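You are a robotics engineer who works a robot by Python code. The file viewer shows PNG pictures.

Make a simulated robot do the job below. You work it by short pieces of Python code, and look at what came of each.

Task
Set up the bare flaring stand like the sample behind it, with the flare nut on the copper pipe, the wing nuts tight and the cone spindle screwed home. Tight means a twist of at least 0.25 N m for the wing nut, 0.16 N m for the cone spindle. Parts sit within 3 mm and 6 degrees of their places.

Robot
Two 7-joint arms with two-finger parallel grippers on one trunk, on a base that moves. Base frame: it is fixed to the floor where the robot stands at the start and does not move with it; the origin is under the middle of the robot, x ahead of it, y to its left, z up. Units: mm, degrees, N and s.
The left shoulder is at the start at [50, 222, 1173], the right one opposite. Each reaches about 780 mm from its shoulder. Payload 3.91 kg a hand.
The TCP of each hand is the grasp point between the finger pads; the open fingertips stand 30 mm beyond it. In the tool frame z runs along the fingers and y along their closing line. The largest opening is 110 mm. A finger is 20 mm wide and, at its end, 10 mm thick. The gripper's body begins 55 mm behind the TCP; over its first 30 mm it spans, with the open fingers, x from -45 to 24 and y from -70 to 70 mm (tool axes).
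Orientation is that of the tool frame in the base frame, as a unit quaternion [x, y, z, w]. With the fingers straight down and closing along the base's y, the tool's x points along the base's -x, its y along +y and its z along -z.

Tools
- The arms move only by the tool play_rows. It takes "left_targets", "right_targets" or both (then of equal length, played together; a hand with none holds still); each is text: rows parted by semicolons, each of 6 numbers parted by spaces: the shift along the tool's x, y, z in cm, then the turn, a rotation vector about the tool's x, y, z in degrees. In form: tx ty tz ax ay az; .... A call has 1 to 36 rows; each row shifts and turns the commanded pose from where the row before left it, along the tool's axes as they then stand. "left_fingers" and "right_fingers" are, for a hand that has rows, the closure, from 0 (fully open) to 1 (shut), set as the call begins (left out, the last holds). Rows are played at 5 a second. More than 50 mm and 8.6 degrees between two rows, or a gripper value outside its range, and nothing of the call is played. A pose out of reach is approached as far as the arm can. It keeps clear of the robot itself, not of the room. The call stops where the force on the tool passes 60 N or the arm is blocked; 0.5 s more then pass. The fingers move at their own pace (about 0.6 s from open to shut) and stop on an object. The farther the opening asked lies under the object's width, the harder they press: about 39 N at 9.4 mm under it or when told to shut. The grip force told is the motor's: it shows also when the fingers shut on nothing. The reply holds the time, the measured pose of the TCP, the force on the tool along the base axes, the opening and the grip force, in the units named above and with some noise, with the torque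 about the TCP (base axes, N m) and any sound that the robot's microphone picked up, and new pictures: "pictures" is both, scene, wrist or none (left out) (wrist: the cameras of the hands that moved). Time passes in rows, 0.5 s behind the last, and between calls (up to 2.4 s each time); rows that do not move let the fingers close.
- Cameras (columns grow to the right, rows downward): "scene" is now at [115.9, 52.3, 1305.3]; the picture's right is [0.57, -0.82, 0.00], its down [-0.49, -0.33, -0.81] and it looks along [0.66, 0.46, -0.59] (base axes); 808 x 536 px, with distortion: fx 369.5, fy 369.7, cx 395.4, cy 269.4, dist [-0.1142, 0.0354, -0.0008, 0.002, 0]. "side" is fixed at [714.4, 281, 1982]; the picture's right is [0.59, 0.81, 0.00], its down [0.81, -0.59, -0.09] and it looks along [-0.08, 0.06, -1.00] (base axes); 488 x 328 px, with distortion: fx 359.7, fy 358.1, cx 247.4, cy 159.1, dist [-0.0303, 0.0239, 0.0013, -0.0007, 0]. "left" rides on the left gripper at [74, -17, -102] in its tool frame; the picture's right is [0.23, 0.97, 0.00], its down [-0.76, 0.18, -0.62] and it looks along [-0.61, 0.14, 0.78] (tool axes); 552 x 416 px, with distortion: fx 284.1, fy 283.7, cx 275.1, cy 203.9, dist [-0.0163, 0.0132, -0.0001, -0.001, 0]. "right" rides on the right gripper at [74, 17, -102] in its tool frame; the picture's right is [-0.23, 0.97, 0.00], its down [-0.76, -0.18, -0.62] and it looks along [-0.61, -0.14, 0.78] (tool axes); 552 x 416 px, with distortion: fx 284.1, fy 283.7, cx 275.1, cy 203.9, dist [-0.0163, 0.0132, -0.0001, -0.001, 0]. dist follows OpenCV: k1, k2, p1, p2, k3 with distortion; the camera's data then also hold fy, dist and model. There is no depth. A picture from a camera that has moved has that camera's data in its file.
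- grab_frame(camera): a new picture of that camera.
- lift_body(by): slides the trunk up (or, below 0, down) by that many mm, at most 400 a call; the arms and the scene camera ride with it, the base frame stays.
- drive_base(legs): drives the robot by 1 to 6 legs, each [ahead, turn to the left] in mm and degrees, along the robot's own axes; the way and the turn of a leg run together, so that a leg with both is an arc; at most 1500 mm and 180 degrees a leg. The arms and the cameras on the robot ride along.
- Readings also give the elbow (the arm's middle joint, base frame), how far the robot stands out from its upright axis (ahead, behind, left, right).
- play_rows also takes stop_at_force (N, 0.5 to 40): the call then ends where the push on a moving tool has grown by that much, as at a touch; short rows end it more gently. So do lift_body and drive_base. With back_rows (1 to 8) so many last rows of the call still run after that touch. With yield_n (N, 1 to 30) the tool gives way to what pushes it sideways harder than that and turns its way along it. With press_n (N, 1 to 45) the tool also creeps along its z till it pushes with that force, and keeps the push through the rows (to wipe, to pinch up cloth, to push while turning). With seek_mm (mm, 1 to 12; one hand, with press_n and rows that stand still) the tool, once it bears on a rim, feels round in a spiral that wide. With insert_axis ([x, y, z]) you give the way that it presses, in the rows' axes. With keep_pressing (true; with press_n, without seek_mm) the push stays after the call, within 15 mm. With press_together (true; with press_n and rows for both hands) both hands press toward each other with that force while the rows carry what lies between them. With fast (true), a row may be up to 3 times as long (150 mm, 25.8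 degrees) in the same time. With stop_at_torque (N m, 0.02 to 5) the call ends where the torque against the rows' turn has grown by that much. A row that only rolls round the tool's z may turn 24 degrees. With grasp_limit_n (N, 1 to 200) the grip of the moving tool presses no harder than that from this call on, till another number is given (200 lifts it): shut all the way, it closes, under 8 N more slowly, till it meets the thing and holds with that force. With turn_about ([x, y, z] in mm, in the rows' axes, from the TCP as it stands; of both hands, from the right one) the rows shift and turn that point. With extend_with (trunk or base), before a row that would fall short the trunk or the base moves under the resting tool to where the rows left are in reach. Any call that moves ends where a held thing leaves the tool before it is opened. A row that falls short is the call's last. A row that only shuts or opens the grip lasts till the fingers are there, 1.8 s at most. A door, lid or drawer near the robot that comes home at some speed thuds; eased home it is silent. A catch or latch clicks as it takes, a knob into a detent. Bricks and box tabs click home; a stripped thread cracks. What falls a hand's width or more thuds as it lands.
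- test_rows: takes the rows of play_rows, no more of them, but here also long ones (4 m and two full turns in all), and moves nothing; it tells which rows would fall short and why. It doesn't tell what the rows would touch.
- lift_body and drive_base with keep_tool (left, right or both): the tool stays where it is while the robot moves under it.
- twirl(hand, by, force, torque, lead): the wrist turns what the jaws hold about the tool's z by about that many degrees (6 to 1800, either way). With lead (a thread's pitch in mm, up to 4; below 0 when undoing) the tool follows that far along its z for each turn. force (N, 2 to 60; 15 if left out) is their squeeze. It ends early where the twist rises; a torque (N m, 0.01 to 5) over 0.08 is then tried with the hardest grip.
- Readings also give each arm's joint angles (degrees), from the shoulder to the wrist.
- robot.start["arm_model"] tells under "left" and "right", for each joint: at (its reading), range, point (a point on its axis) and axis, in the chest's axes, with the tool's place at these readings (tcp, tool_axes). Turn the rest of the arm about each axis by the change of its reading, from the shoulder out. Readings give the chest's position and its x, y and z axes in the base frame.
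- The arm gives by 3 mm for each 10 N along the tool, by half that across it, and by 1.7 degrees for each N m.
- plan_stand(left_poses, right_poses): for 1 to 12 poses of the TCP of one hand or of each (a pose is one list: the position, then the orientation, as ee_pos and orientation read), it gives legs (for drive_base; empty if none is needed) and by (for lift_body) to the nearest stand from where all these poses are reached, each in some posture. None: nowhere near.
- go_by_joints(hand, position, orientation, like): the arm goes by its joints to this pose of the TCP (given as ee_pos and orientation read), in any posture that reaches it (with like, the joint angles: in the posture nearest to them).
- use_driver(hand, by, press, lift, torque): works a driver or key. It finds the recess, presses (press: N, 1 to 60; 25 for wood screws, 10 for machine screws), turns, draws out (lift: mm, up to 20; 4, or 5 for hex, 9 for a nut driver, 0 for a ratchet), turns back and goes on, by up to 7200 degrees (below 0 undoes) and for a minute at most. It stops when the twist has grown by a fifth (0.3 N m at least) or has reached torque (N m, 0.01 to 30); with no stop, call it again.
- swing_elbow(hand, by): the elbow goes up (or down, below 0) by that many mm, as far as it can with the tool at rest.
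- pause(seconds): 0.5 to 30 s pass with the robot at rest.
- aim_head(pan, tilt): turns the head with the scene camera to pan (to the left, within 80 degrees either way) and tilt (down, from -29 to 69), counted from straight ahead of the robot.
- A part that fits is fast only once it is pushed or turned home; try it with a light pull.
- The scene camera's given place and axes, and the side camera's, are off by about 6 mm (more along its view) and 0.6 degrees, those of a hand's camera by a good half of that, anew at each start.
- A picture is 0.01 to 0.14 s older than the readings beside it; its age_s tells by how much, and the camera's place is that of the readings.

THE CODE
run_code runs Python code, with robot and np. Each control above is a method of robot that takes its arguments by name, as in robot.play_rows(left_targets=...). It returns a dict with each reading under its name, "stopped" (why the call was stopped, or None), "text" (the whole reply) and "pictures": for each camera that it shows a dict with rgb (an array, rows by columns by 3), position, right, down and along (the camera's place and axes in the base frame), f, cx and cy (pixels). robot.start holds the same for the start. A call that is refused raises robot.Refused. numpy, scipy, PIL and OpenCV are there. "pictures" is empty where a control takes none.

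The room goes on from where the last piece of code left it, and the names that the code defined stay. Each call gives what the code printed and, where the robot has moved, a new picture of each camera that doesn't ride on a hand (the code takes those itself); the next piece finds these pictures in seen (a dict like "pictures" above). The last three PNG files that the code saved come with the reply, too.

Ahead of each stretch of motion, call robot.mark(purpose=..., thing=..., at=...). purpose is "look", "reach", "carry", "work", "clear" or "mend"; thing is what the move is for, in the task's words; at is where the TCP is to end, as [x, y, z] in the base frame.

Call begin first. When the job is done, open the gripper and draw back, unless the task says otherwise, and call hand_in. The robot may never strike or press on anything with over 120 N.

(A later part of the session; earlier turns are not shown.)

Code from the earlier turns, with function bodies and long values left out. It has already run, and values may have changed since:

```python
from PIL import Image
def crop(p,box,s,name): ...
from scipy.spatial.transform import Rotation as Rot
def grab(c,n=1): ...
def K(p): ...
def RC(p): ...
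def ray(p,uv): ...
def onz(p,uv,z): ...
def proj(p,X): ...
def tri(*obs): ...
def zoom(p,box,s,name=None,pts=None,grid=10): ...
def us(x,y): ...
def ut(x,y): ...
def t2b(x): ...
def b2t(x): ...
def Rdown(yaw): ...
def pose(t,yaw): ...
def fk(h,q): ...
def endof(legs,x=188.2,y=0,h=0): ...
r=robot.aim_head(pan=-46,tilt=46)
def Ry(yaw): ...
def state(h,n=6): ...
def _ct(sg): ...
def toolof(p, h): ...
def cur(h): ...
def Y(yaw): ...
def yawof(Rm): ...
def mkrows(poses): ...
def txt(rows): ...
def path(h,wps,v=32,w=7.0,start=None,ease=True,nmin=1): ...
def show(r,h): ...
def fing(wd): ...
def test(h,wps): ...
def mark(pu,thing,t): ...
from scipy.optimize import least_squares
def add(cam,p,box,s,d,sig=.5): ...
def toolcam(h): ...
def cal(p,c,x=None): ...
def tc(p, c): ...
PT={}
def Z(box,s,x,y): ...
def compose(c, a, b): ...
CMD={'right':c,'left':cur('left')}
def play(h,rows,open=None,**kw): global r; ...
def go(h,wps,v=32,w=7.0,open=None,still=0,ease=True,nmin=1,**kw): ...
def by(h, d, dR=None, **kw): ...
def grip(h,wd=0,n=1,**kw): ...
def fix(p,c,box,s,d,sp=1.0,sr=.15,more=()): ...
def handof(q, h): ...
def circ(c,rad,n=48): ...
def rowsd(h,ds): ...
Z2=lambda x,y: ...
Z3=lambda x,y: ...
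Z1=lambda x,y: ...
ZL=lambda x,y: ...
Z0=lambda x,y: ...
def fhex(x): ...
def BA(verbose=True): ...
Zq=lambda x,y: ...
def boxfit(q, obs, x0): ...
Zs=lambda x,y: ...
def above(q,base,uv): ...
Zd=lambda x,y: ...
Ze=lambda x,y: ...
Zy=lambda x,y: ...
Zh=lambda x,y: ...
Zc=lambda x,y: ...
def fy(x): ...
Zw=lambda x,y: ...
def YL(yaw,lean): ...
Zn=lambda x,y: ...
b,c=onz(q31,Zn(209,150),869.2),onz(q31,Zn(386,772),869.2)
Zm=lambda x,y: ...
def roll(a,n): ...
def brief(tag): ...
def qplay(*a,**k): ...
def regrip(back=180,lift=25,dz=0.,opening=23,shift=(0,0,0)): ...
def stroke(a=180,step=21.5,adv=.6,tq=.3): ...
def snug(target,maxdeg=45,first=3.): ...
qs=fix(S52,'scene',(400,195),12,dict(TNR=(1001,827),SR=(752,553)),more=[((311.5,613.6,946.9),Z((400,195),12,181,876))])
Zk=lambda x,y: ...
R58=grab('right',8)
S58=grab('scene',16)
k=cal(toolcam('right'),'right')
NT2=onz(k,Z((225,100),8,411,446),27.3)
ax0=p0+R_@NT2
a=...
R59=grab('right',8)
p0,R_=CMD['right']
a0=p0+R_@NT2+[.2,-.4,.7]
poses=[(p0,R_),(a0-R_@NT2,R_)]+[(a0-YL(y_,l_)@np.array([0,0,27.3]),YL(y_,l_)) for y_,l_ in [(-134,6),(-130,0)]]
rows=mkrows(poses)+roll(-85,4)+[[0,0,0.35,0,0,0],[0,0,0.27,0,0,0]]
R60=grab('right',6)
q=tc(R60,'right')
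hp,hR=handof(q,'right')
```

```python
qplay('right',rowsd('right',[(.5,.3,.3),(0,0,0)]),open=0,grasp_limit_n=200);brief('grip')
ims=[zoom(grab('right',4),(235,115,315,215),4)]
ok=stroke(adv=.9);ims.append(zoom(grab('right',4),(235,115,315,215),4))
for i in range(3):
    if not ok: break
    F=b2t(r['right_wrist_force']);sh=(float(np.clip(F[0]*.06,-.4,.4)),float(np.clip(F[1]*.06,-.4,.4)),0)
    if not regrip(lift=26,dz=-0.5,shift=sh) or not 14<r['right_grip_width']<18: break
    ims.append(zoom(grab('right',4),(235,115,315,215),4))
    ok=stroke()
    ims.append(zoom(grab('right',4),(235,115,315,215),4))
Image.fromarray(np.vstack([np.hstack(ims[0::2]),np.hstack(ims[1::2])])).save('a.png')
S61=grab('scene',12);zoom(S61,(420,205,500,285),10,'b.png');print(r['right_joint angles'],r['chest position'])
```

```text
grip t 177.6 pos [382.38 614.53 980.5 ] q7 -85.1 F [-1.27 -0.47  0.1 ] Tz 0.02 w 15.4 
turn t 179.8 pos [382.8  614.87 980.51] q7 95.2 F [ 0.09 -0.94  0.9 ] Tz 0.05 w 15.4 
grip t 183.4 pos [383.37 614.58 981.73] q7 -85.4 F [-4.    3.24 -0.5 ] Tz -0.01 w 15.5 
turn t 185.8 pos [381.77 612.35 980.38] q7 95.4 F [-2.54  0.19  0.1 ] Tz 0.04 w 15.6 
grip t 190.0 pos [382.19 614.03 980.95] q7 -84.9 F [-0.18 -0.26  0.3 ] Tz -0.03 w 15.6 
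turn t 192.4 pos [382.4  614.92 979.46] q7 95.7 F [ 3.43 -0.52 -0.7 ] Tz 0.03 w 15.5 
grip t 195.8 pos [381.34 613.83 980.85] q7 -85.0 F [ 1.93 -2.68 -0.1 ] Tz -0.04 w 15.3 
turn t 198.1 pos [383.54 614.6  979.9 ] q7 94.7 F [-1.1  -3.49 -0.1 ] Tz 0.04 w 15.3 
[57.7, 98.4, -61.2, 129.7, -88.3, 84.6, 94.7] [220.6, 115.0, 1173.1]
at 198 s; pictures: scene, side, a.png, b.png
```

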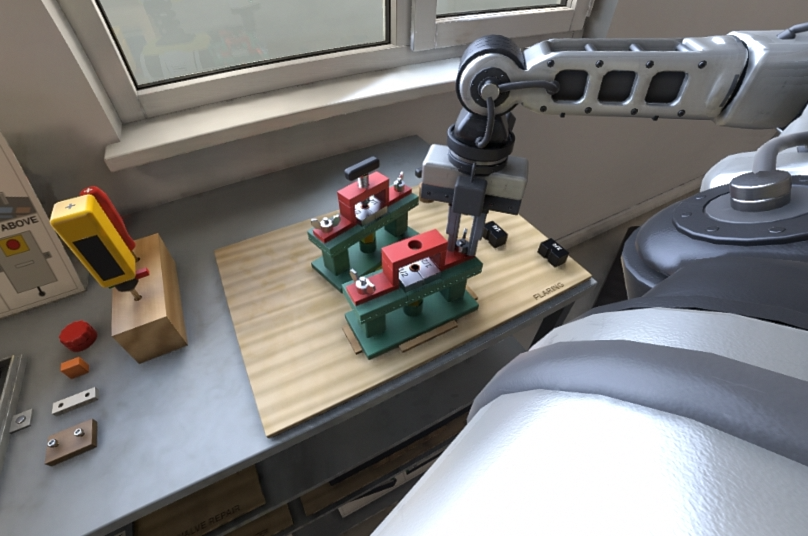

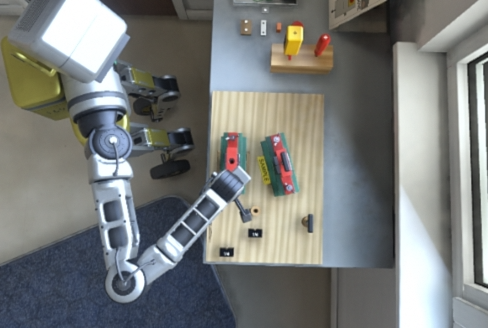

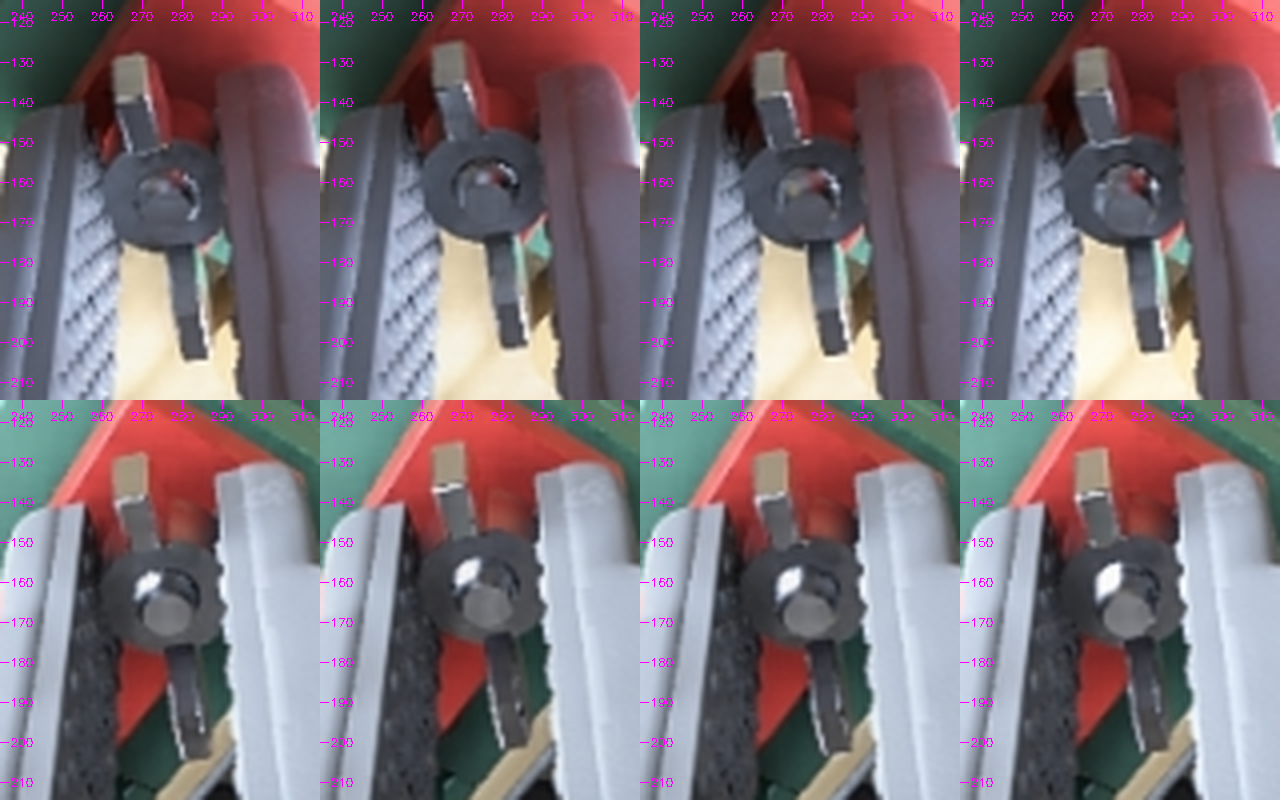

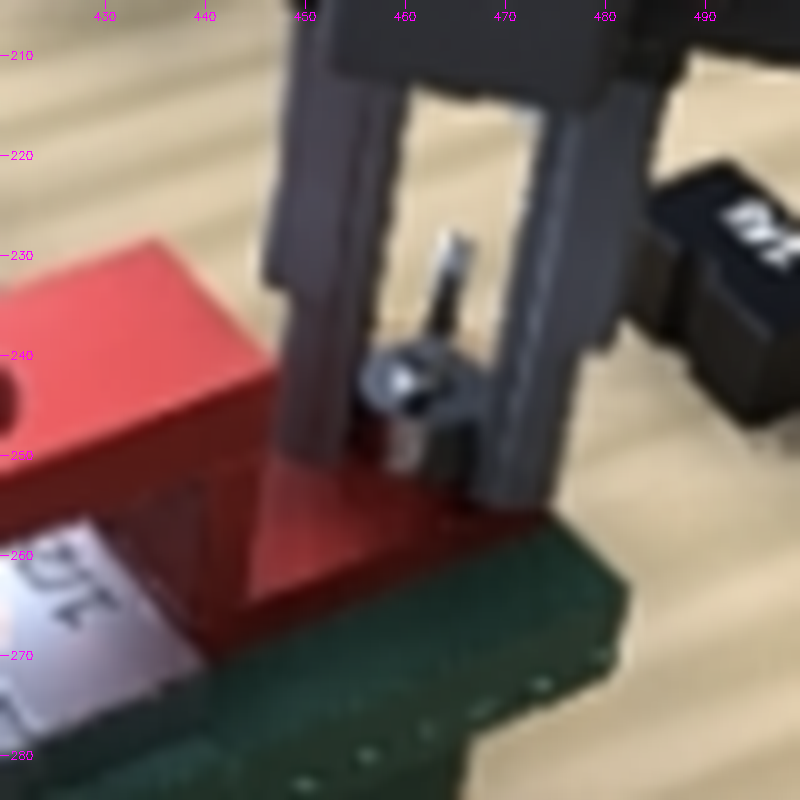

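```python
brief('now')
print(r['text'])
print(CMD['right'])
```

```text
now t 198.1 pos [383.54 614.6  979.9 ] q7 94.7 F [-1.1  -3.49 -0.1 ] Tz 0.04 w 15.3 
clock: 198.1
left_ee_pos: [-4.8, 572.2, 1133.7]
left_orientation: [-0.573, 0.819, 0.0, 0.0]
left_wrist_force: [0.2, -0.2, 0.5]
left_ft_torque: [0.0, 0.01, -0.01]
left_grip_width: 110.0
left_grip_force: 0.0
left_joint angles: [-6.7, 118.0, 18.5, 110.3, 119.7, -89.8, 26.5]
left_elbow: [-204.5, 362.4, 1316.8]
right_ee_pos: [676.4, 254.9, 980.4]
right_orientation: [0.998, 0.068, -0.002, -0.002]
right_wrist_force: [-3.0, -2.1, -0.1]
right_ft_torque: [-0.04, 0.02, 0.04]
right_grip_width: 15.3
right_grip_force: 39.3
right_joint angles: [57.7, 98.4, -61.2, 129.7, -88.3, 84.6, 94.7]
right_elbow: [718.7, -29.2, 1197.1]
right joints allow a turn about the tool's z of: [70.0, -260.0]
trunk travel left (down, up): [-415.0, 67.0]
robot x, y, heading: [222.7, 118.0, 70.3]
stands out: [397.0, 293.0, 555.0, 583.0]
chest position: [220.6, 115.0, 1173.1]
chest axes: [[0.3425, 0.9395, 0.0003], [-0.9395, 0.3425, -0.0002], [-0.0003, -0.0002, 1.0]]
head pan, tilt: [-46.0, 46.0]
stops so far: 1
(array([383.28, 612.94, 980.03]), array([[ 0.71,  0.71, -0.  ],
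       [ 0.71, -0.71, -0.  ],
       [ 0.  ,  0.  , -1.  ]]))
at 198 s; pictures: none, as the robot has not moved
```

```python
mark('work','wing nut',[383.3,613,979])
for k in range(3):
    F=b2t(r['right_wrist_force']);sh=np.clip(F*.06,-.4,.4);sh[2]=0
    if not regrip(lift=24,dz=-.3,shift=sh): break
    if not 14<r['right_grip_width']<18: print('width!');break
    if not stroke(step=16): print('seated');break
print(CMD['right'][0])
```

```text
grip t 201.7 pos [381.19 613.35 981.38] q7 -84.6 F [ 0.49  0.51 -0.8 ] Tz -0.05 w 15.6 
turn t 204.5 pos [382.28 613.24 979.95] q7 94.9 F [ 0.55 -0.71  0.1 ] Tz 0.03 w 15.7 
grip t 208.6 pos [383.08 613.88 977.99] q7 -85.6 F [-2.71  2.71  0.3 ] Tz 0.02 w 15.7 
turn t 211.5 pos [382.34 612.11 977.95] q7 95.1 F [-0.95 -1.23  0.  ] Tz 0.04 w 15.7 
grip t 215.1 pos [381.2  612.5  978.85] q7 -84.9 F [-2.85  1.09  0.3 ] Tz 0.04 w 16.0 
turn t 218.1 pos [383.69 613.37 978.92] q7 95.5 F [3.46 0.26 0.  ] Tz 0.06 w 15.6 
[383.19 612.62 979.13]
at 218 s; pictures: scene, side
```

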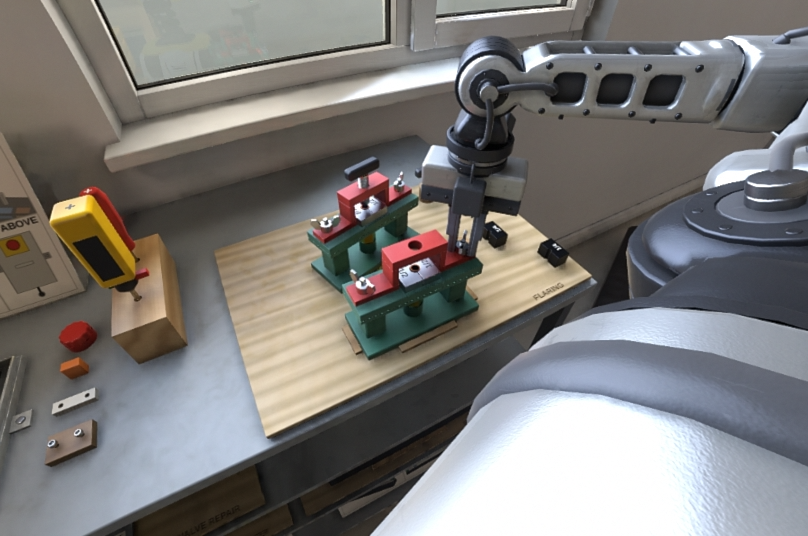

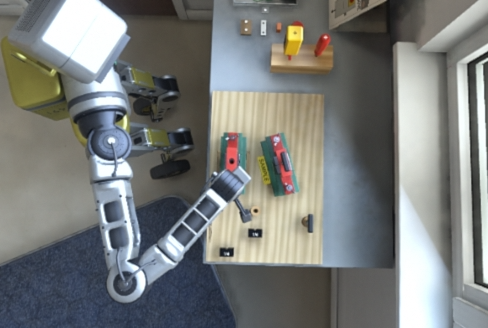

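```python
F=b2t(r['right_wrist_force']);sh=np.clip(F*.06,-.4,.4);sh[2]=0
if regrip(lift=24,dz=-.5,shift=sh) and 14<r['right_grip_width']<18:
    ok=stroke(step=14)
    print(ok)
print(r['text'])
q=grab('right',1)
from PIL import Image
Image.fromarray(np.asarray(q['rgb']).astype(np.uint8)).resize((1104,832),Image.LANCZOS).save('h.png')
```

```text
grip t 221.7 pos [384.35 613.16 978.19] q7 -85.3 F [ 1.71 -0.58 -0.2 ] Tz 0.06 w 16.0 
turn t 224.7 pos [383.03 613.93 978.72] q7 56.2 F [-1.25  0.81  0.6 ] Tz -0.27 w 14.4 stopped in row 13 (right hand): the torque grew by the amount asked; the commanded pose is now the measured one
False
clock: 224.7
left_ee_pos: [-4.5, 572.5, 1133.6]
left_orientation: [-0.573, 0.819, 0.0, 0.0]
left_wrist_force: [0.1, -0.5, 0.3]
left_ft_torque: [-0.01, 0.01, 0.03]
left_grip_width: 110.0
left_grip_force: 0.1
left_joint angles: [-6.7, 118.0, 18.5, 110.3, 119.7, -89.8, 26.5]
left_elbow: [-202.2, 362.7, 1316.4]
right_ee_pos: [677.4, 255.4, 978.8]
right_orientation: [0.92, 0.393, 0.0, 0.0]
right_wrist_force: [-0.5, 1.4, 0.6]
right_ft_torque: [-0.01, -0.05, -0.27]
right_grip_width: 14.4
right_grip_force: 38.5
right_joint angles: [65.6, 97.7, -68.6, 129.7, -89.3, 85.8, 56.2]
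right_elbow: [720.6, -30.5, 1189.7]
right joints allow a turn about the tool's z of: [110.0, -220.0]
trunk travel left (down, up): [-415.0, 67.0]
robot x, y, heading: [222.7, 118.0, 70.3]
stands out: [397.0, 293.0, 554.0, 583.0]
chest position: [220.1, 117.3, 1174.2]
chest axes: [[0.3425, 0.9395, -0.0001], [-0.9395, 0.3425, 0.0], [0.0, 0.0001, 1.0]]
head pan, tilt: [-46.0, 46.0]
stops so far: 1
stopped in row 13 (right hand): the torque grew by the amount asked; the commanded pose is now the measured one
at 225 s; pictures: scene, side, h.png
```

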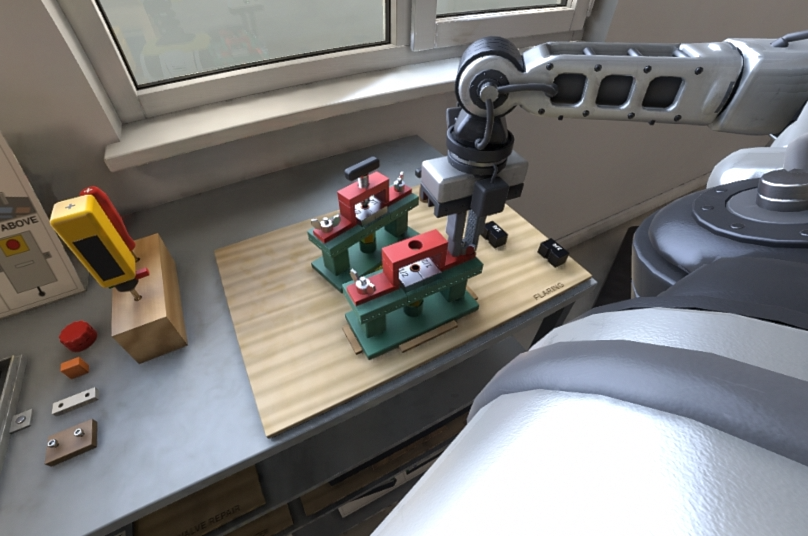

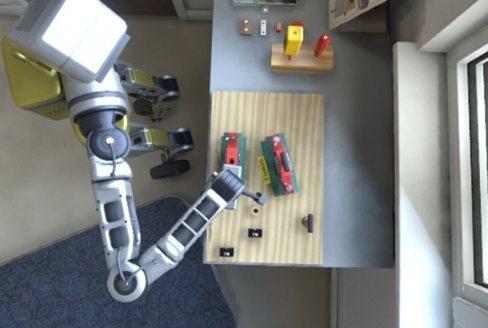

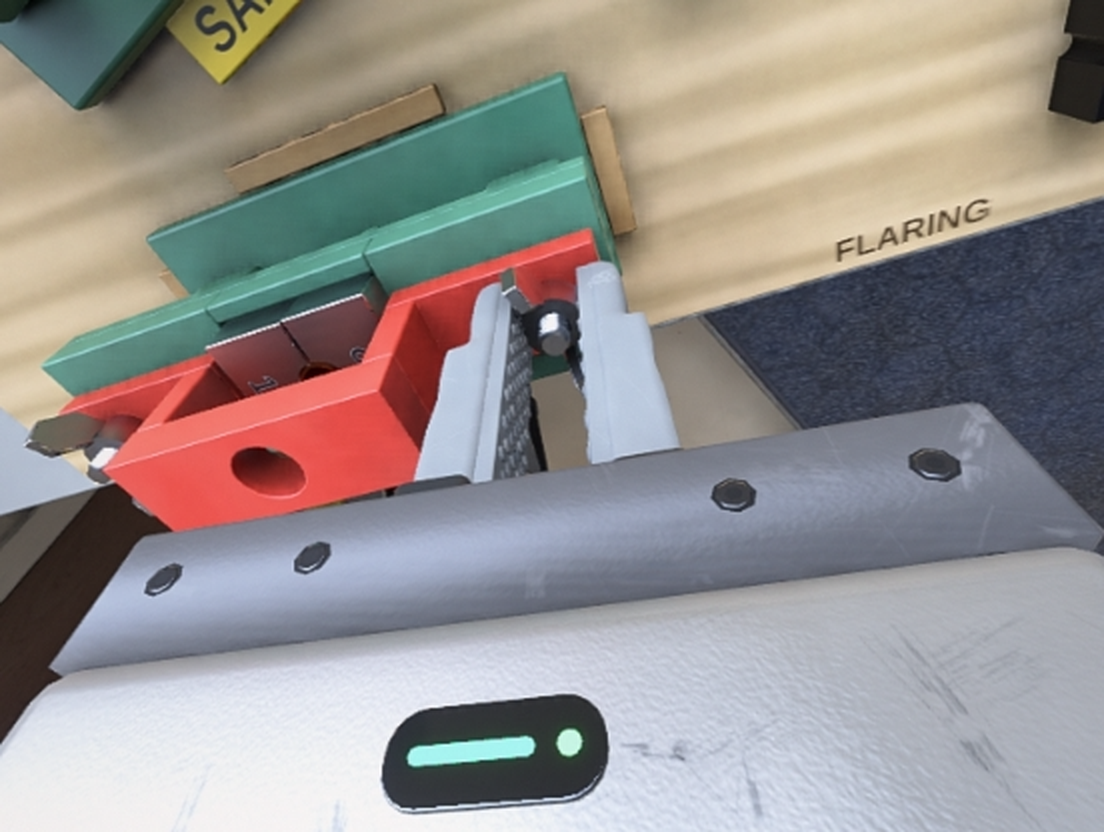

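```python
print(snug(.42,first=4))
```

```text
snug 4.0 t 225.1 pos [381.77 615.36 978.26] q7 58.9 F [0.4  1.44 0.2 ] Tz 0.21 w 14.4 
snug 6.1 t 225.6 pos [382.96 614.37 978.74] q7 61.0 F [0.15 0.62 0.1 ] Tz 0.29 w 14.5 
snug 10.1 t 226.2 pos [383.8  614.48 978.7 ] q7 65.0 F [-0.11 -4.12  0.6 ] Tz 0.42 w 15.3 
10.083333333333332
at 226 s; pictures: scene, side
```

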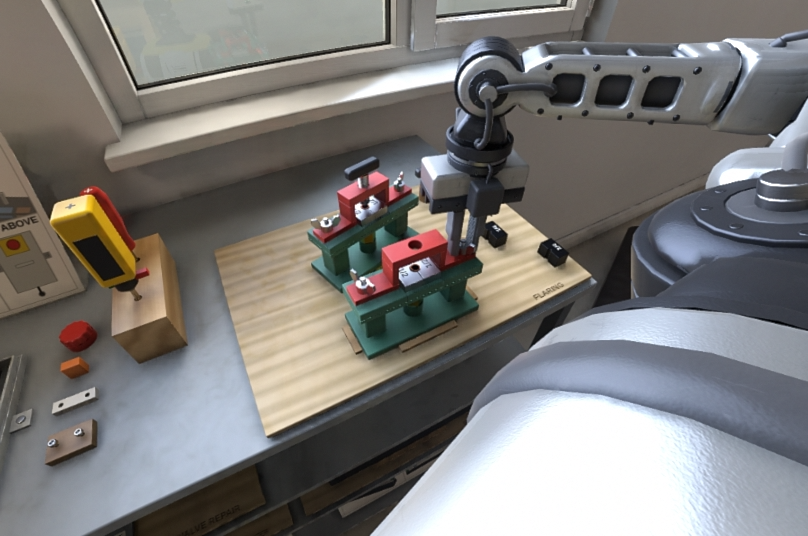

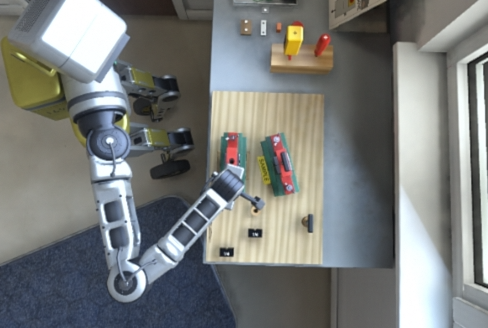

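```python
p0,R0=CMD['right'];print(p0,yawof(R0))
mark('clear','wing nut',[p0[0],p0[1],1025])
qplay('right',[[0]*6],open=26);brief('open')
go('right',[([p0[0],p0[1],1025],None)],v=25)
mark('reach','cone spindle',[483,848.9,927])
wps=[([440,720,1035],-140),([483,848.9,975],-90)]
test('right',wps)
```

```text
[383.03 613.93 978.72] 163.82529170079465
open t 226.7 pos [383.18 615.17 978.31] q7 65.4 F [ 0.62 -0.15 -1.1 ] Tz 0.01 w 26.3 
err vs cmd [-1.54  2.28 -0.03] rot [-0.06  0.    0.69] rows 4
right t 227.8 pos [ 381.49  616.21 1024.97] yaw 164.51 tilt [ 0.03 -0.16] read [ 380.74  614.58 1024.  ] 
  F [-0.08 -0.06  0.  ] T [0.02 0.01 0.01] grip 26.3 0.1 q [69.1, 96.9, -61.3, 128.7, -83.0, 94.8, 65.6] elbow [ 589.29  413.11 1189.8 ] chest z 1174.1
   stops so far: 1
every row is in reach
at 228 s; pictures: scene, side
```

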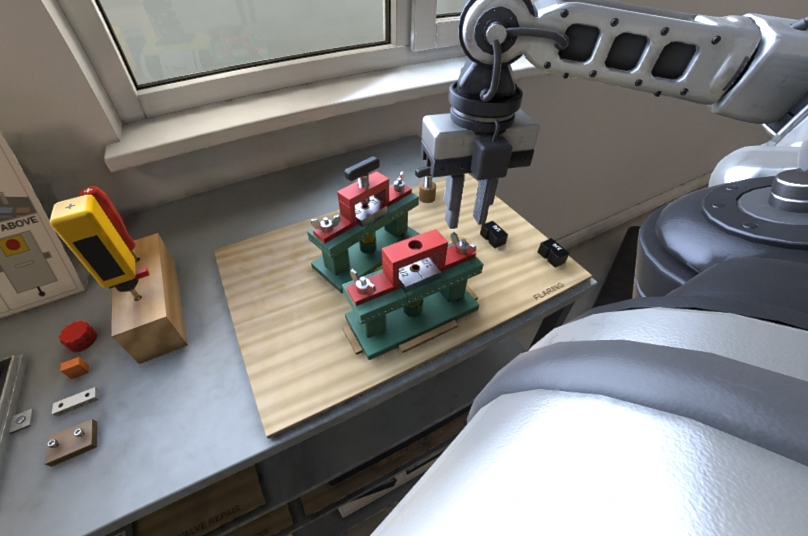

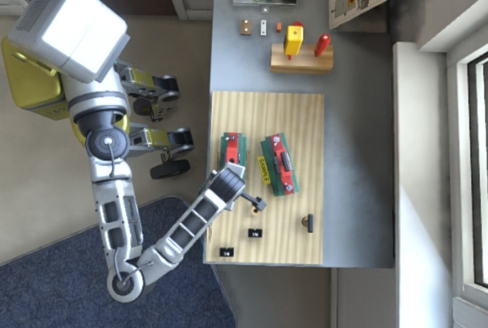

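```python
wps=[([442,740,1020],-135),([483,848.9,972],-90)]
go('right',wps,open=45,w=8)
qh=grab('right',4);qs2=grab('scene',4)
Image.fromarray(np.asarray(qh['rgb']).astype(np.uint8)).resize((1104,832),Image.LANCZOS).save('h.png')
```

```text
err vs cmd [-4.75  1.43 -0.33] rot [-0.11  0.28  0.54] rows 15
right t 231.3 pos [478.25 850.33 971.67] yaw -89.46 tilt [-0.28 -0.11] read [478.71 848.96 972.3 ] 
  F [ 0.94 -0.41  0.3 ] T [-0.02 -0.03 -0.03] grip 44.9 0.1 q [72.8, 61.7, -61.5, 54.4, -104.2, 96.0, -83.2] elbow [ 497.76  562.45 1133.8 ] chest z 1174.1
   stops so far: 1
at 231 s; pictures: scene, side, h.png
```

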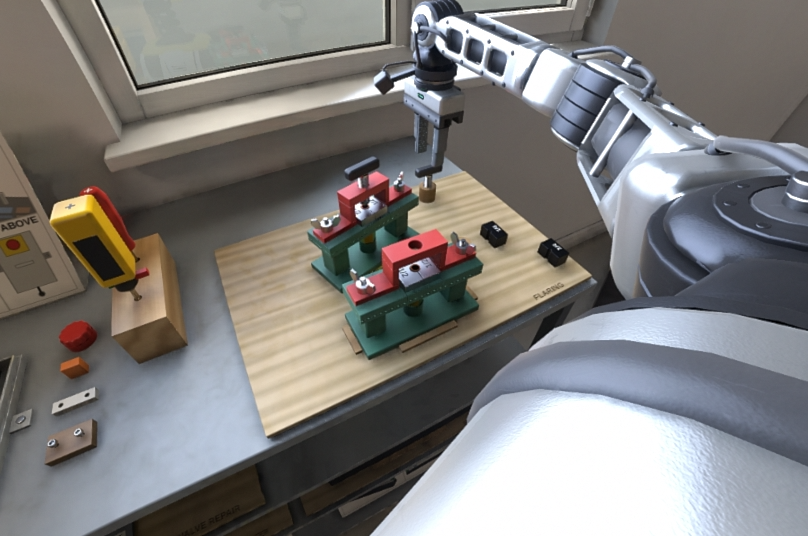

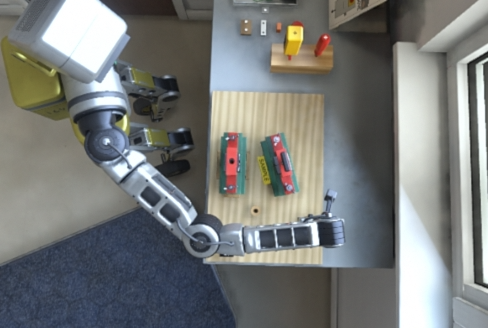

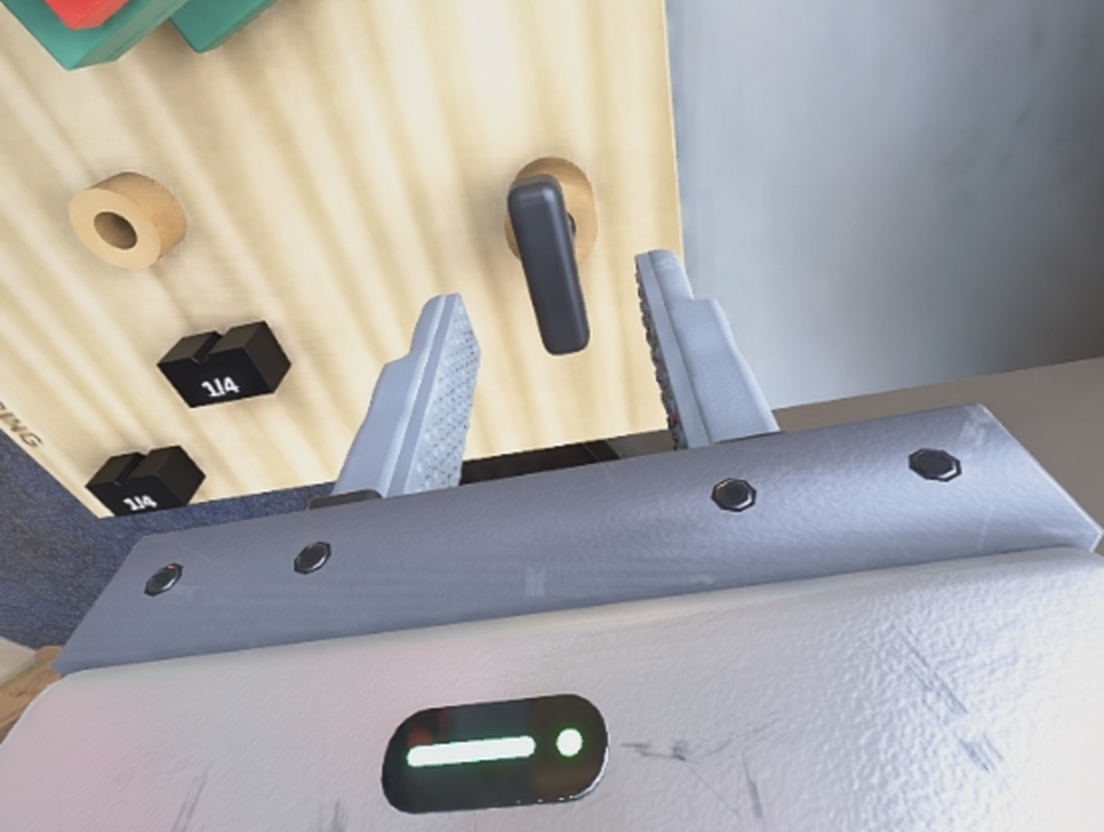

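```python
qh=grab('right',6);qhc=tc(qh,'right');print(handof(qhc,'right')[0]);print(cur('right')[0],cur('right')[0],CMD['right'][0])
def handle(c,yaw=0,L=60,W=16,H=16):
    ca,sa=np.cos(np.radians(yaw)),np.sin(np.radians(yaw));P=[]
    for t in np.linspace(-1,1,12):
        for a in(-1,1):
            for b in(-1,1):
                P+=[(t*L/2,a*W/2,b*H/2)]
    for t in np.linspace(-1,1,6):
        for a in(-1,1):
            for b in(-1,1):
                P+=[(a*L/2,t*W/2,b*H/2),(a*L/2,b*W/2,t*H/2)]
    P=np.array(P);return np.array(c)+np.c_[P[:,0]*ca-P[:,1]*sa,P[:,0]*sa+P[:,1]*ca,P[:,2]]
box=(230,65,320,190)
a=zoom(qh,box,8)
b=zoom(qh,box,8,pts=proj(qhc,np.r_[handle([483,848.9,912]),circ([483,848.9,877.5],16),circ([483,848.9,847],16)]))
Image.fromarray(np.hstack([a,b])).save('a.png')
sc=grab('scene',8)
box=(335,145,455,215)
scq=tc(sc,'scene')
zoom(sc,box,10,'b.png')
zoom(sc,box,10,'c.png',pts=proj(qs,np.r_[handle([483,848.9,912]),circ([483,848.9,877.5],16),circ([483,848.9,847],16)]))
```

```text
Traceback (most recent call last):
  File "code90", line 1, in <module>
    qh=grab('right',6);qhc=tc(qh,'right');print(handof(qhc,'right')[0]);print(cur('right')[0],cur('right')[0],CMD['right'][0])
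                                                ~~~~~~^^^^^^^^^^^^^
  File "code23", line 7, in handof
    k=cal(toolcam(h),h);Rt=RC(q)@RC(k).T;return q['position']-Rt@k['position'],Rt
          ~~~~~~~^^^
  File "code15", line 17, in toolcam
    p=dict({'right':R0,'left':L0}[h]);M,t=CT[h];p.update(position=t,right=M[:,0],down=M[:,1],along=M[:,2]);return p
ValueError: dictionary update sequence element #0 has length 3; 2 is required
at 231 s; pictures: none, as the robot has not moved
```

```python
R0=dict(grab('right',1))
qh=grab('right',6);qhc=tc(qh,'right');print(handof(qhc,'right')[0]);print(cur('right')[0],cur('right')[0],CMD['right'][0])
def handle(c,yaw=0,L=60,W=16,H=16):
    ca,sa=np.cos(np.radians(yaw)),np.sin(np.radians(yaw));P=[]
    for t in np.linspace(-1,1,12):
        for a in(-1,1):
            for b in(-1,1):
                P+=[(t*L/2,a*W/2,b*H/2)]
    for t in np.linspace(-1,1,6):
        for a in(-1,1):
            for b in(-1,1):
                P+=[(a*L/2,t*W/2,b*H/2),(a*L/2,b*W/2,t*H/2)]
    P=np.array(P);return np.array(c)+np.c_[P[:,0]*ca-P[:,1]*sa,P[:,0]*sa+P[:,1]*ca,P[:,2]]
box=(230,65,320,190)
a=zoom(qh,box,8)
b=zoom(qh,box,8,pts=proj(qhc,np.r_[handle([483,848.9,912]),circ([483,848.9,877.5],16),circ([483,848.9,847],16)]))
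Image.fromarray(np.hstack([a,b])).save('a.png')
sc_=grab('scene',8)
box=(335,145,455,215)
zoom(sc_,box,10,'b.png')
zoom(sc_,box,10,'c.png',pts=proj(qs,np.r_[handle([483,848.9,912]),circ([483,848.9,877.5],16),circ([483,848.9,847],16)]));
```

```text
[478.25 850.33 971.67]
[478.25 850.33 971.67] [478.25 850.33 971.67] [483.  848.9 972. ]
at 231 s; pictures: a.png, b.png, c.png
```

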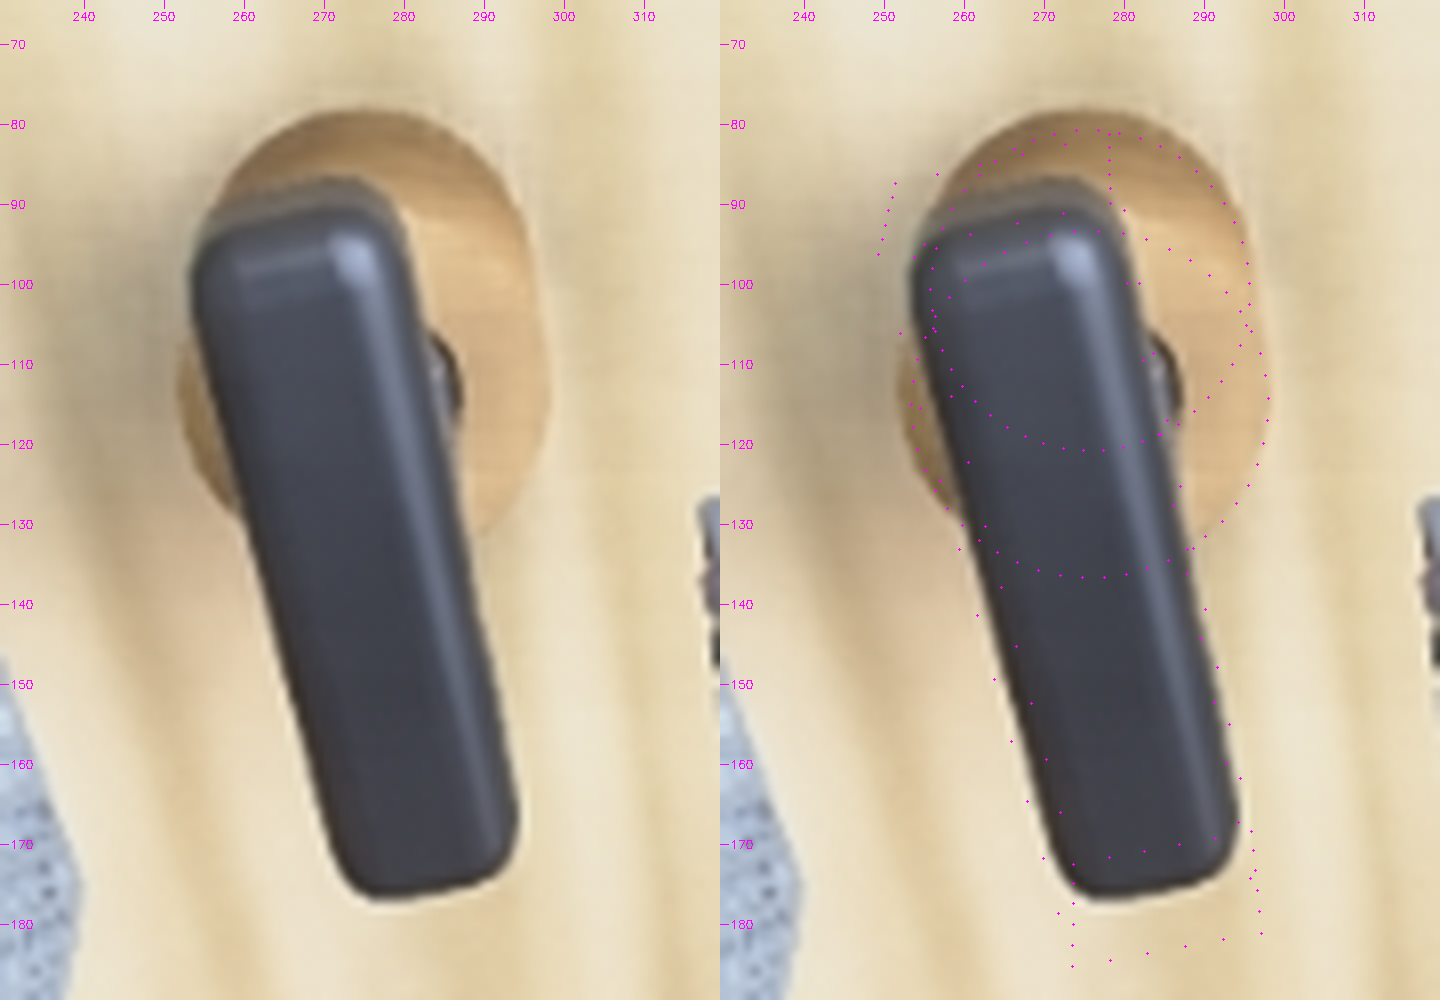

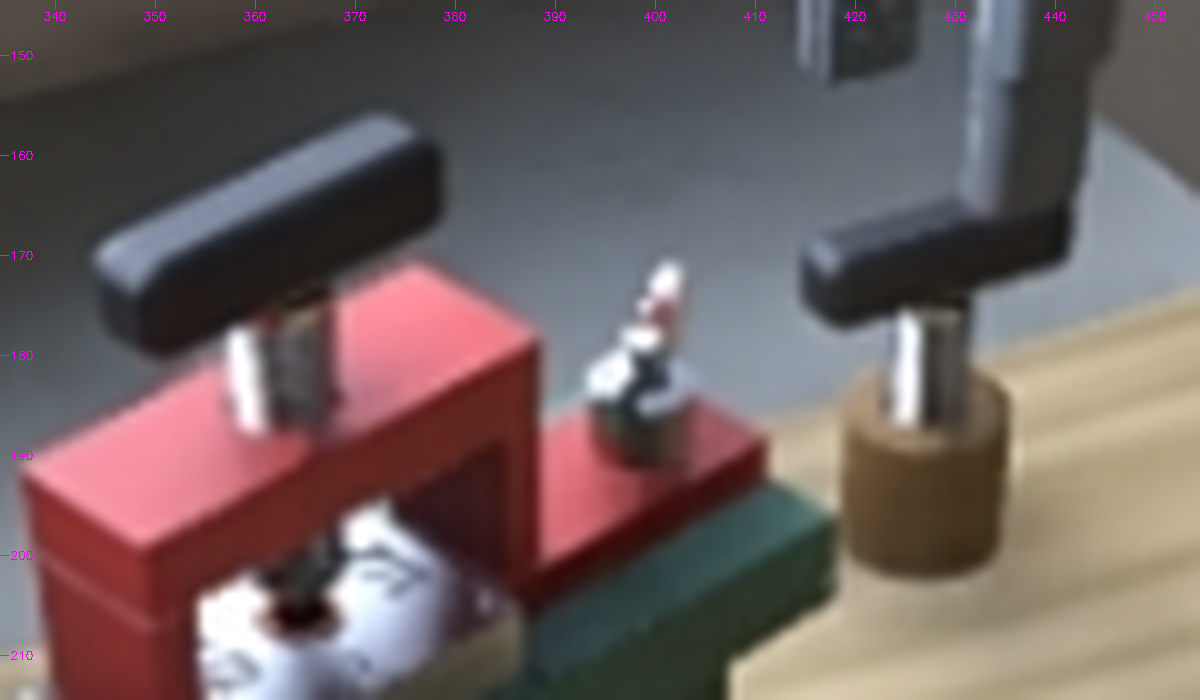

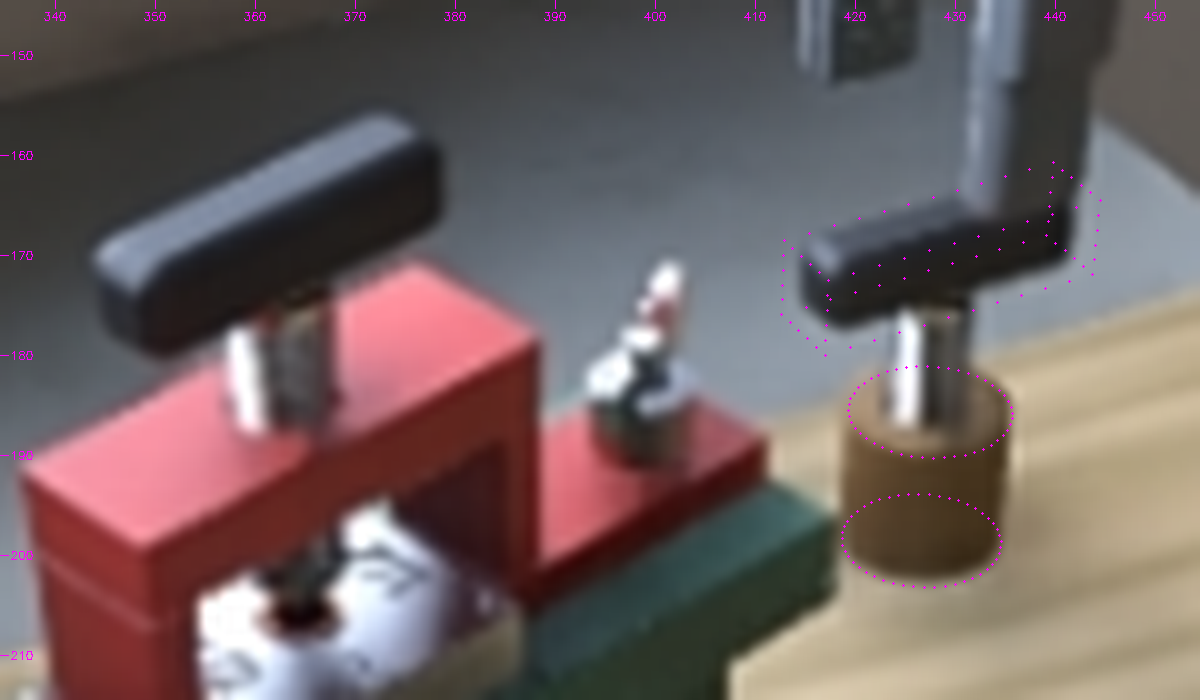

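```python
from scipy.spatial import ConvexHull
def sph(n=200):
    i=np.arange(n)+.5;ph=np.arccos(1-2*i/n);th=np.pi*(1+5**.5)*i
    return np.c_[np.cos(th)*np.sin(ph),np.sin(th)*np.sin(ph),np.cos(ph)]
SP=sph(300)
def rbox(c,Rm,L,W,H,rr):
    P=np.concatenate([np.array([a*(L/2-rr),b*(W/2-rr),d*(H/2-rr)])+rr*SP for a in(-1,1) for b in(-1,1) for d in(-1,1)])
    return np.array(c)+P@Rm.T
def Rz(a): return Rot.from_euler('z',a,degrees=True).as_matrix()
def sd(uvm,pts):
    eq=ConvexHull(uvm).equations;return (pts@eq[:,:2].T+eq[:,2]).max(1)
bx=(230,65,320,190)
edge=[(190,275),(197,240),(215,208),(250,190),(300,180),(345,177),(380,190),(400,220),(418,295),(447,470),(490,640),(512,770),(519,825),(510,865),(480,885),(430,896),(380,901),(350,890),(332,860),(305,760),(275,640),(245,520),(215,400),(198,325)]
E=np.array([Z(bx,8,*e) for e in edge])
bs=(335,145,455,215)
Es=np.array([Z(bs,10,*e) for e in [(802,262),(808,240),(828,230),(880,217),(940,202),(805,295),(818,318),(845,327),(880,318),(1000,286),(1055,270),(1072,250),(1074,220)]])
def res(x):
    P=rbox(x[:3],Rz(x[3]),*x[4:8])
    return np.r_[sd(proj(qhc,P),E)/.4,sd(proj(qs,P+np.r_[x[8:11]]),Es)/.4,(x[4:8]-[57,15,16,4])/[2,1,1.5,1],x[8:11]/[1.5,1.5,1.]]
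o=least_squares(res,np.r_[483,848.9,912,0,57,15,16,4,0,0,0],diff_step=1e-5);print(o.x,np.abs(o.fun).max())
print(r['right_joint angles'])
```

```text
[480.83 849.1  913.78  -0.47  55.49  15.4   15.99   4.8    1.34  -0.59   0.07] 1.5027793420679814
[72.8, 61.7, -61.5, 54.4, -104.2, 96.0, -83.2]
at 231 s; pictures: none, as the robot has not moved
```

```python
mark('reach','cone spindle',[482,848.9,927])
go('right',[([482.7,848.7,927],-90.5)],v=20)
qh=grab('right',4);qhc=tc(qh,'right')
bx=(225,85,345,245)
P=rbox([481.2,849.1,913],Rz(-.5),55.5,15.4,16,4.8);uv=proj(qhc,P);uv=uv[ConvexHull(uv).vertices]
zoom(qh,bx,6,'a.png',pts=uv);
```

```text
err vs cmd [-3.6   1.18 -0.72] rot [0.04 0.24 0.63] rows 4
right t 232.4 pos [479.1  849.88 926.28] yaw -89.87 tilt [-0.24  0.04] read [476.24 848.57 926.7 ] 
  F [0.06 0.42 0.1 ] T [-0.01  0.   -0.02] grip 44.9 0.1 q [67.5, 61.0, -62.0, 53.4, -103.2, 90.0, -82.9] elbow [ 494.81  556.28 1119.8 ] chest z 1174.1
   stops so far: 1
at 232 s; pictures: scene, side, a.png
```

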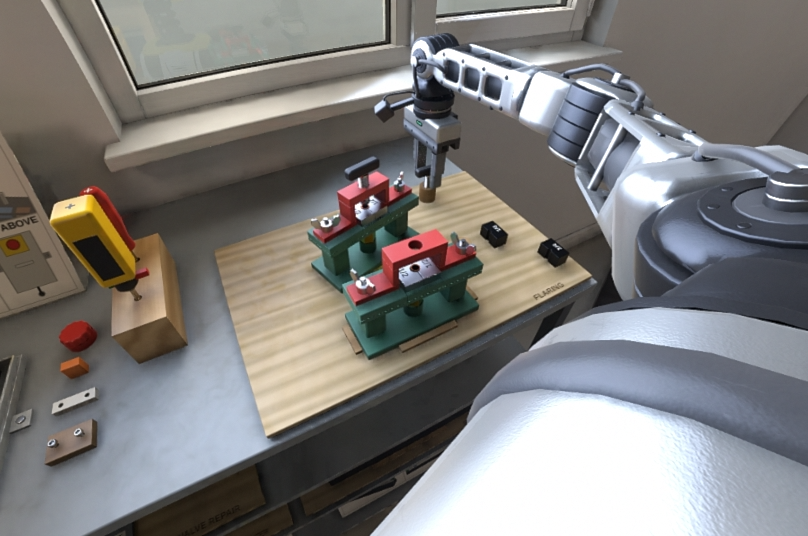

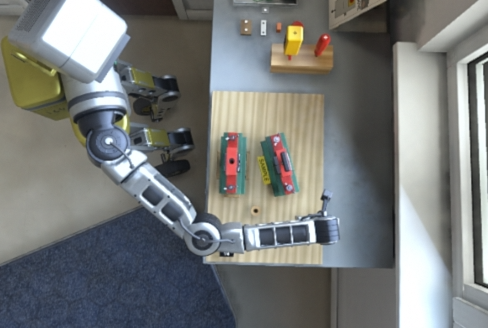

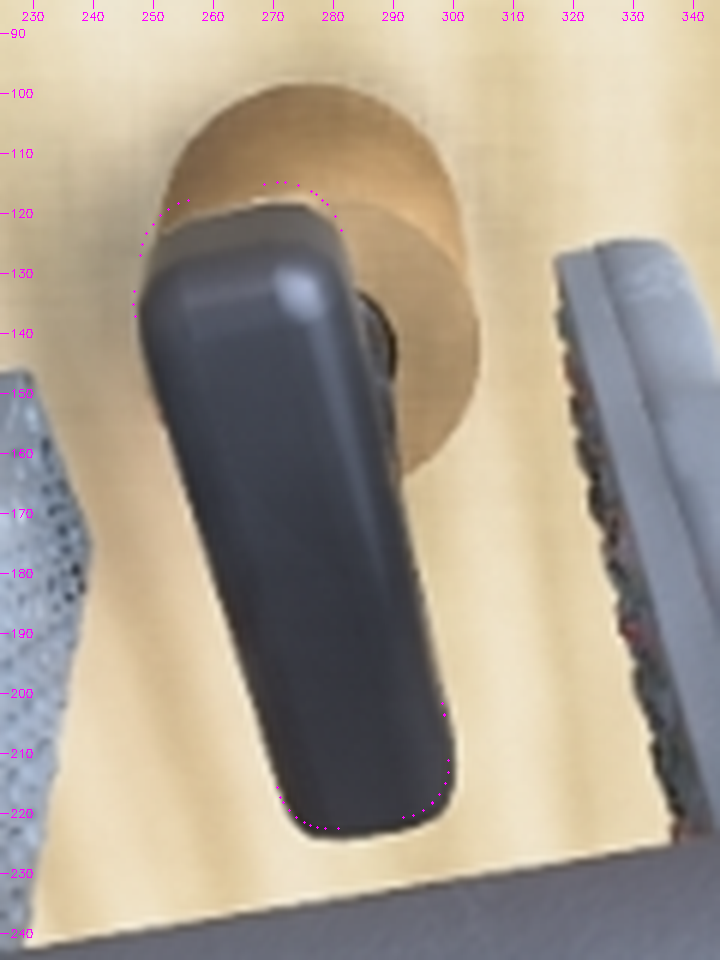

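```python
play('right',rowsd('right',[[3.3,-.5,0]]),open=28)
qh=grab('right',4);qhc=tc(qh,'right')
pc,Rc=handof(qhc,'right')
def inhand(c,rv=(0,0,0)):
    return rbox(c,Rot.from_rotvec(rv,degrees=True).as_matrix(),55.5,15.4,16,4.8)
kc=cal(toolcam('right'),'right')
uv=proj(kc,inhand([0,0,13.5]));uv=uv[ConvexHull(uv).vertices]
zoom(qh,bx,6,'a.png',pts=uv);
```

```text
err vs cmd [-3.11  1.08 -0.79] rot [-0.04  0.15  0.54] rows 1
right t 233.2 pos [482.89 849.28 926.21] yaw -89.96 tilt [-0.15 -0.04] read [482.4  848.26 925.2 ] 
  F [-0.04 -0.28  0.4 ] T [-0.    0.04  0.  ] grip 28.0 0.1 q [67.6, 61.0, -62.0, 52.7, -103.2, 90.0, -83.6] elbow [ 494.81  556.28 1119.8 ] chest z 1174.1
   stops so far: 1
at 233 s; pictures: scene, side, a.png
```

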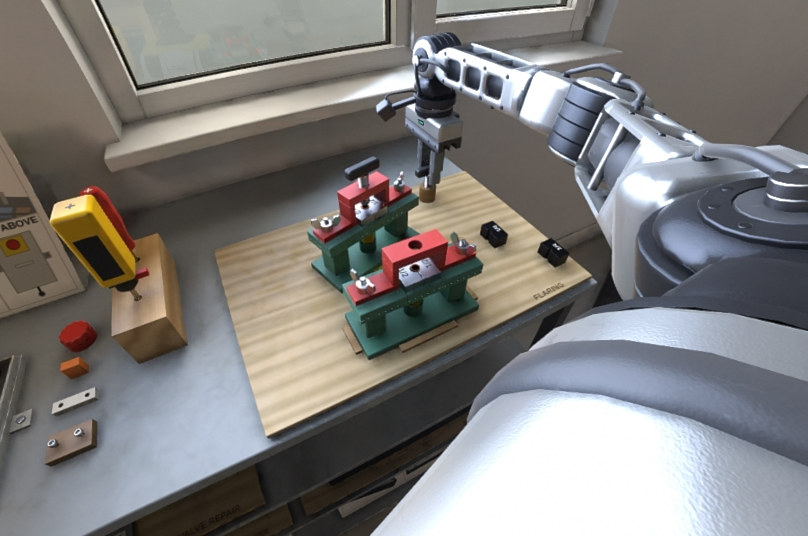

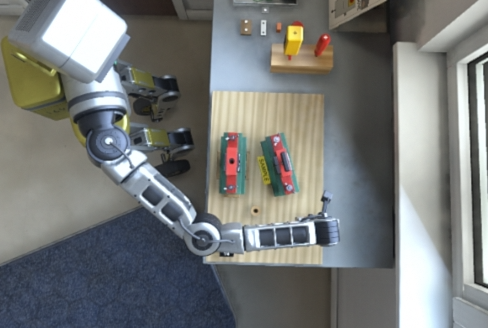

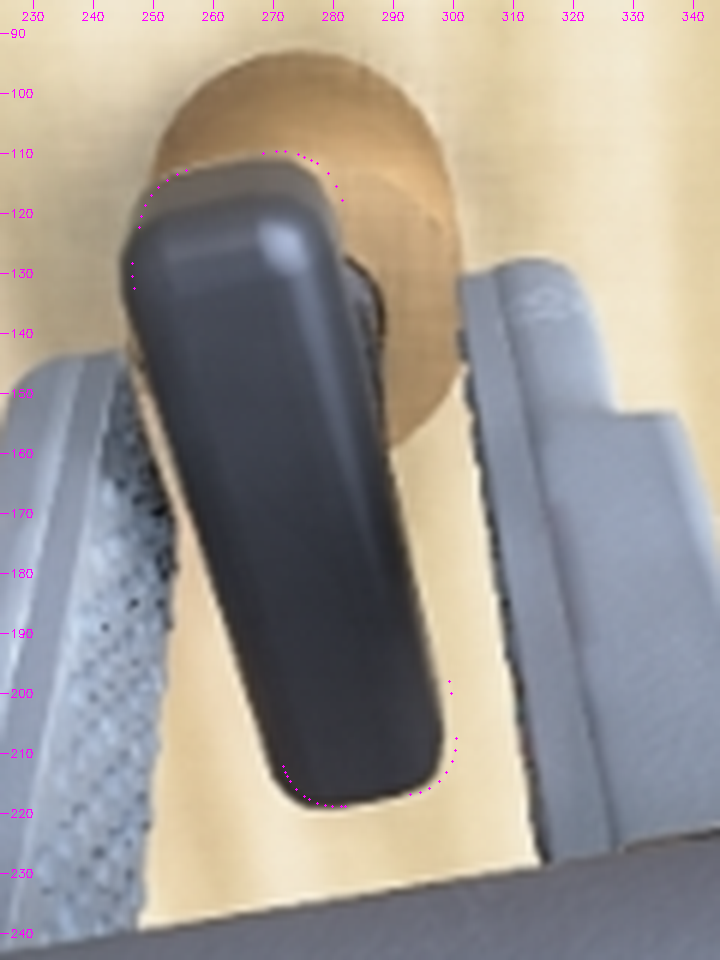

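```python
play('right',rowsd('right',[[0,-.6,0]])+[[0]*6],open=0)
qh=grab('right',4)
uv=proj(kc,inhand([0,0,13.5]));uv=uv[ConvexHull(uv).vertices]
zoom(qh,bx,6,'a.png',pts=uv);
```

```text
err vs cmd [-3.42  1.85 -0.65] rot [0.16 0.31 0.51] rows 2
right t 234.0 pos [482.58 849.45 926.35] yaw -89.99 tilt [-0.31  0.16] read [482.48 849.96 926.3 ] 
  F [-0.04 -0.28  0.7 ] T [0.03 0.06 0.  ] grip 15.4 39.2 q [67.5, 61.1, -61.9, 52.7, -103.1, 89.9, -83.6] elbow [ 497.53  561.77 1122.6 ] chest z 1174.1
   stops so far: 1
at 234 s; pictures: scene, side, a.png
```

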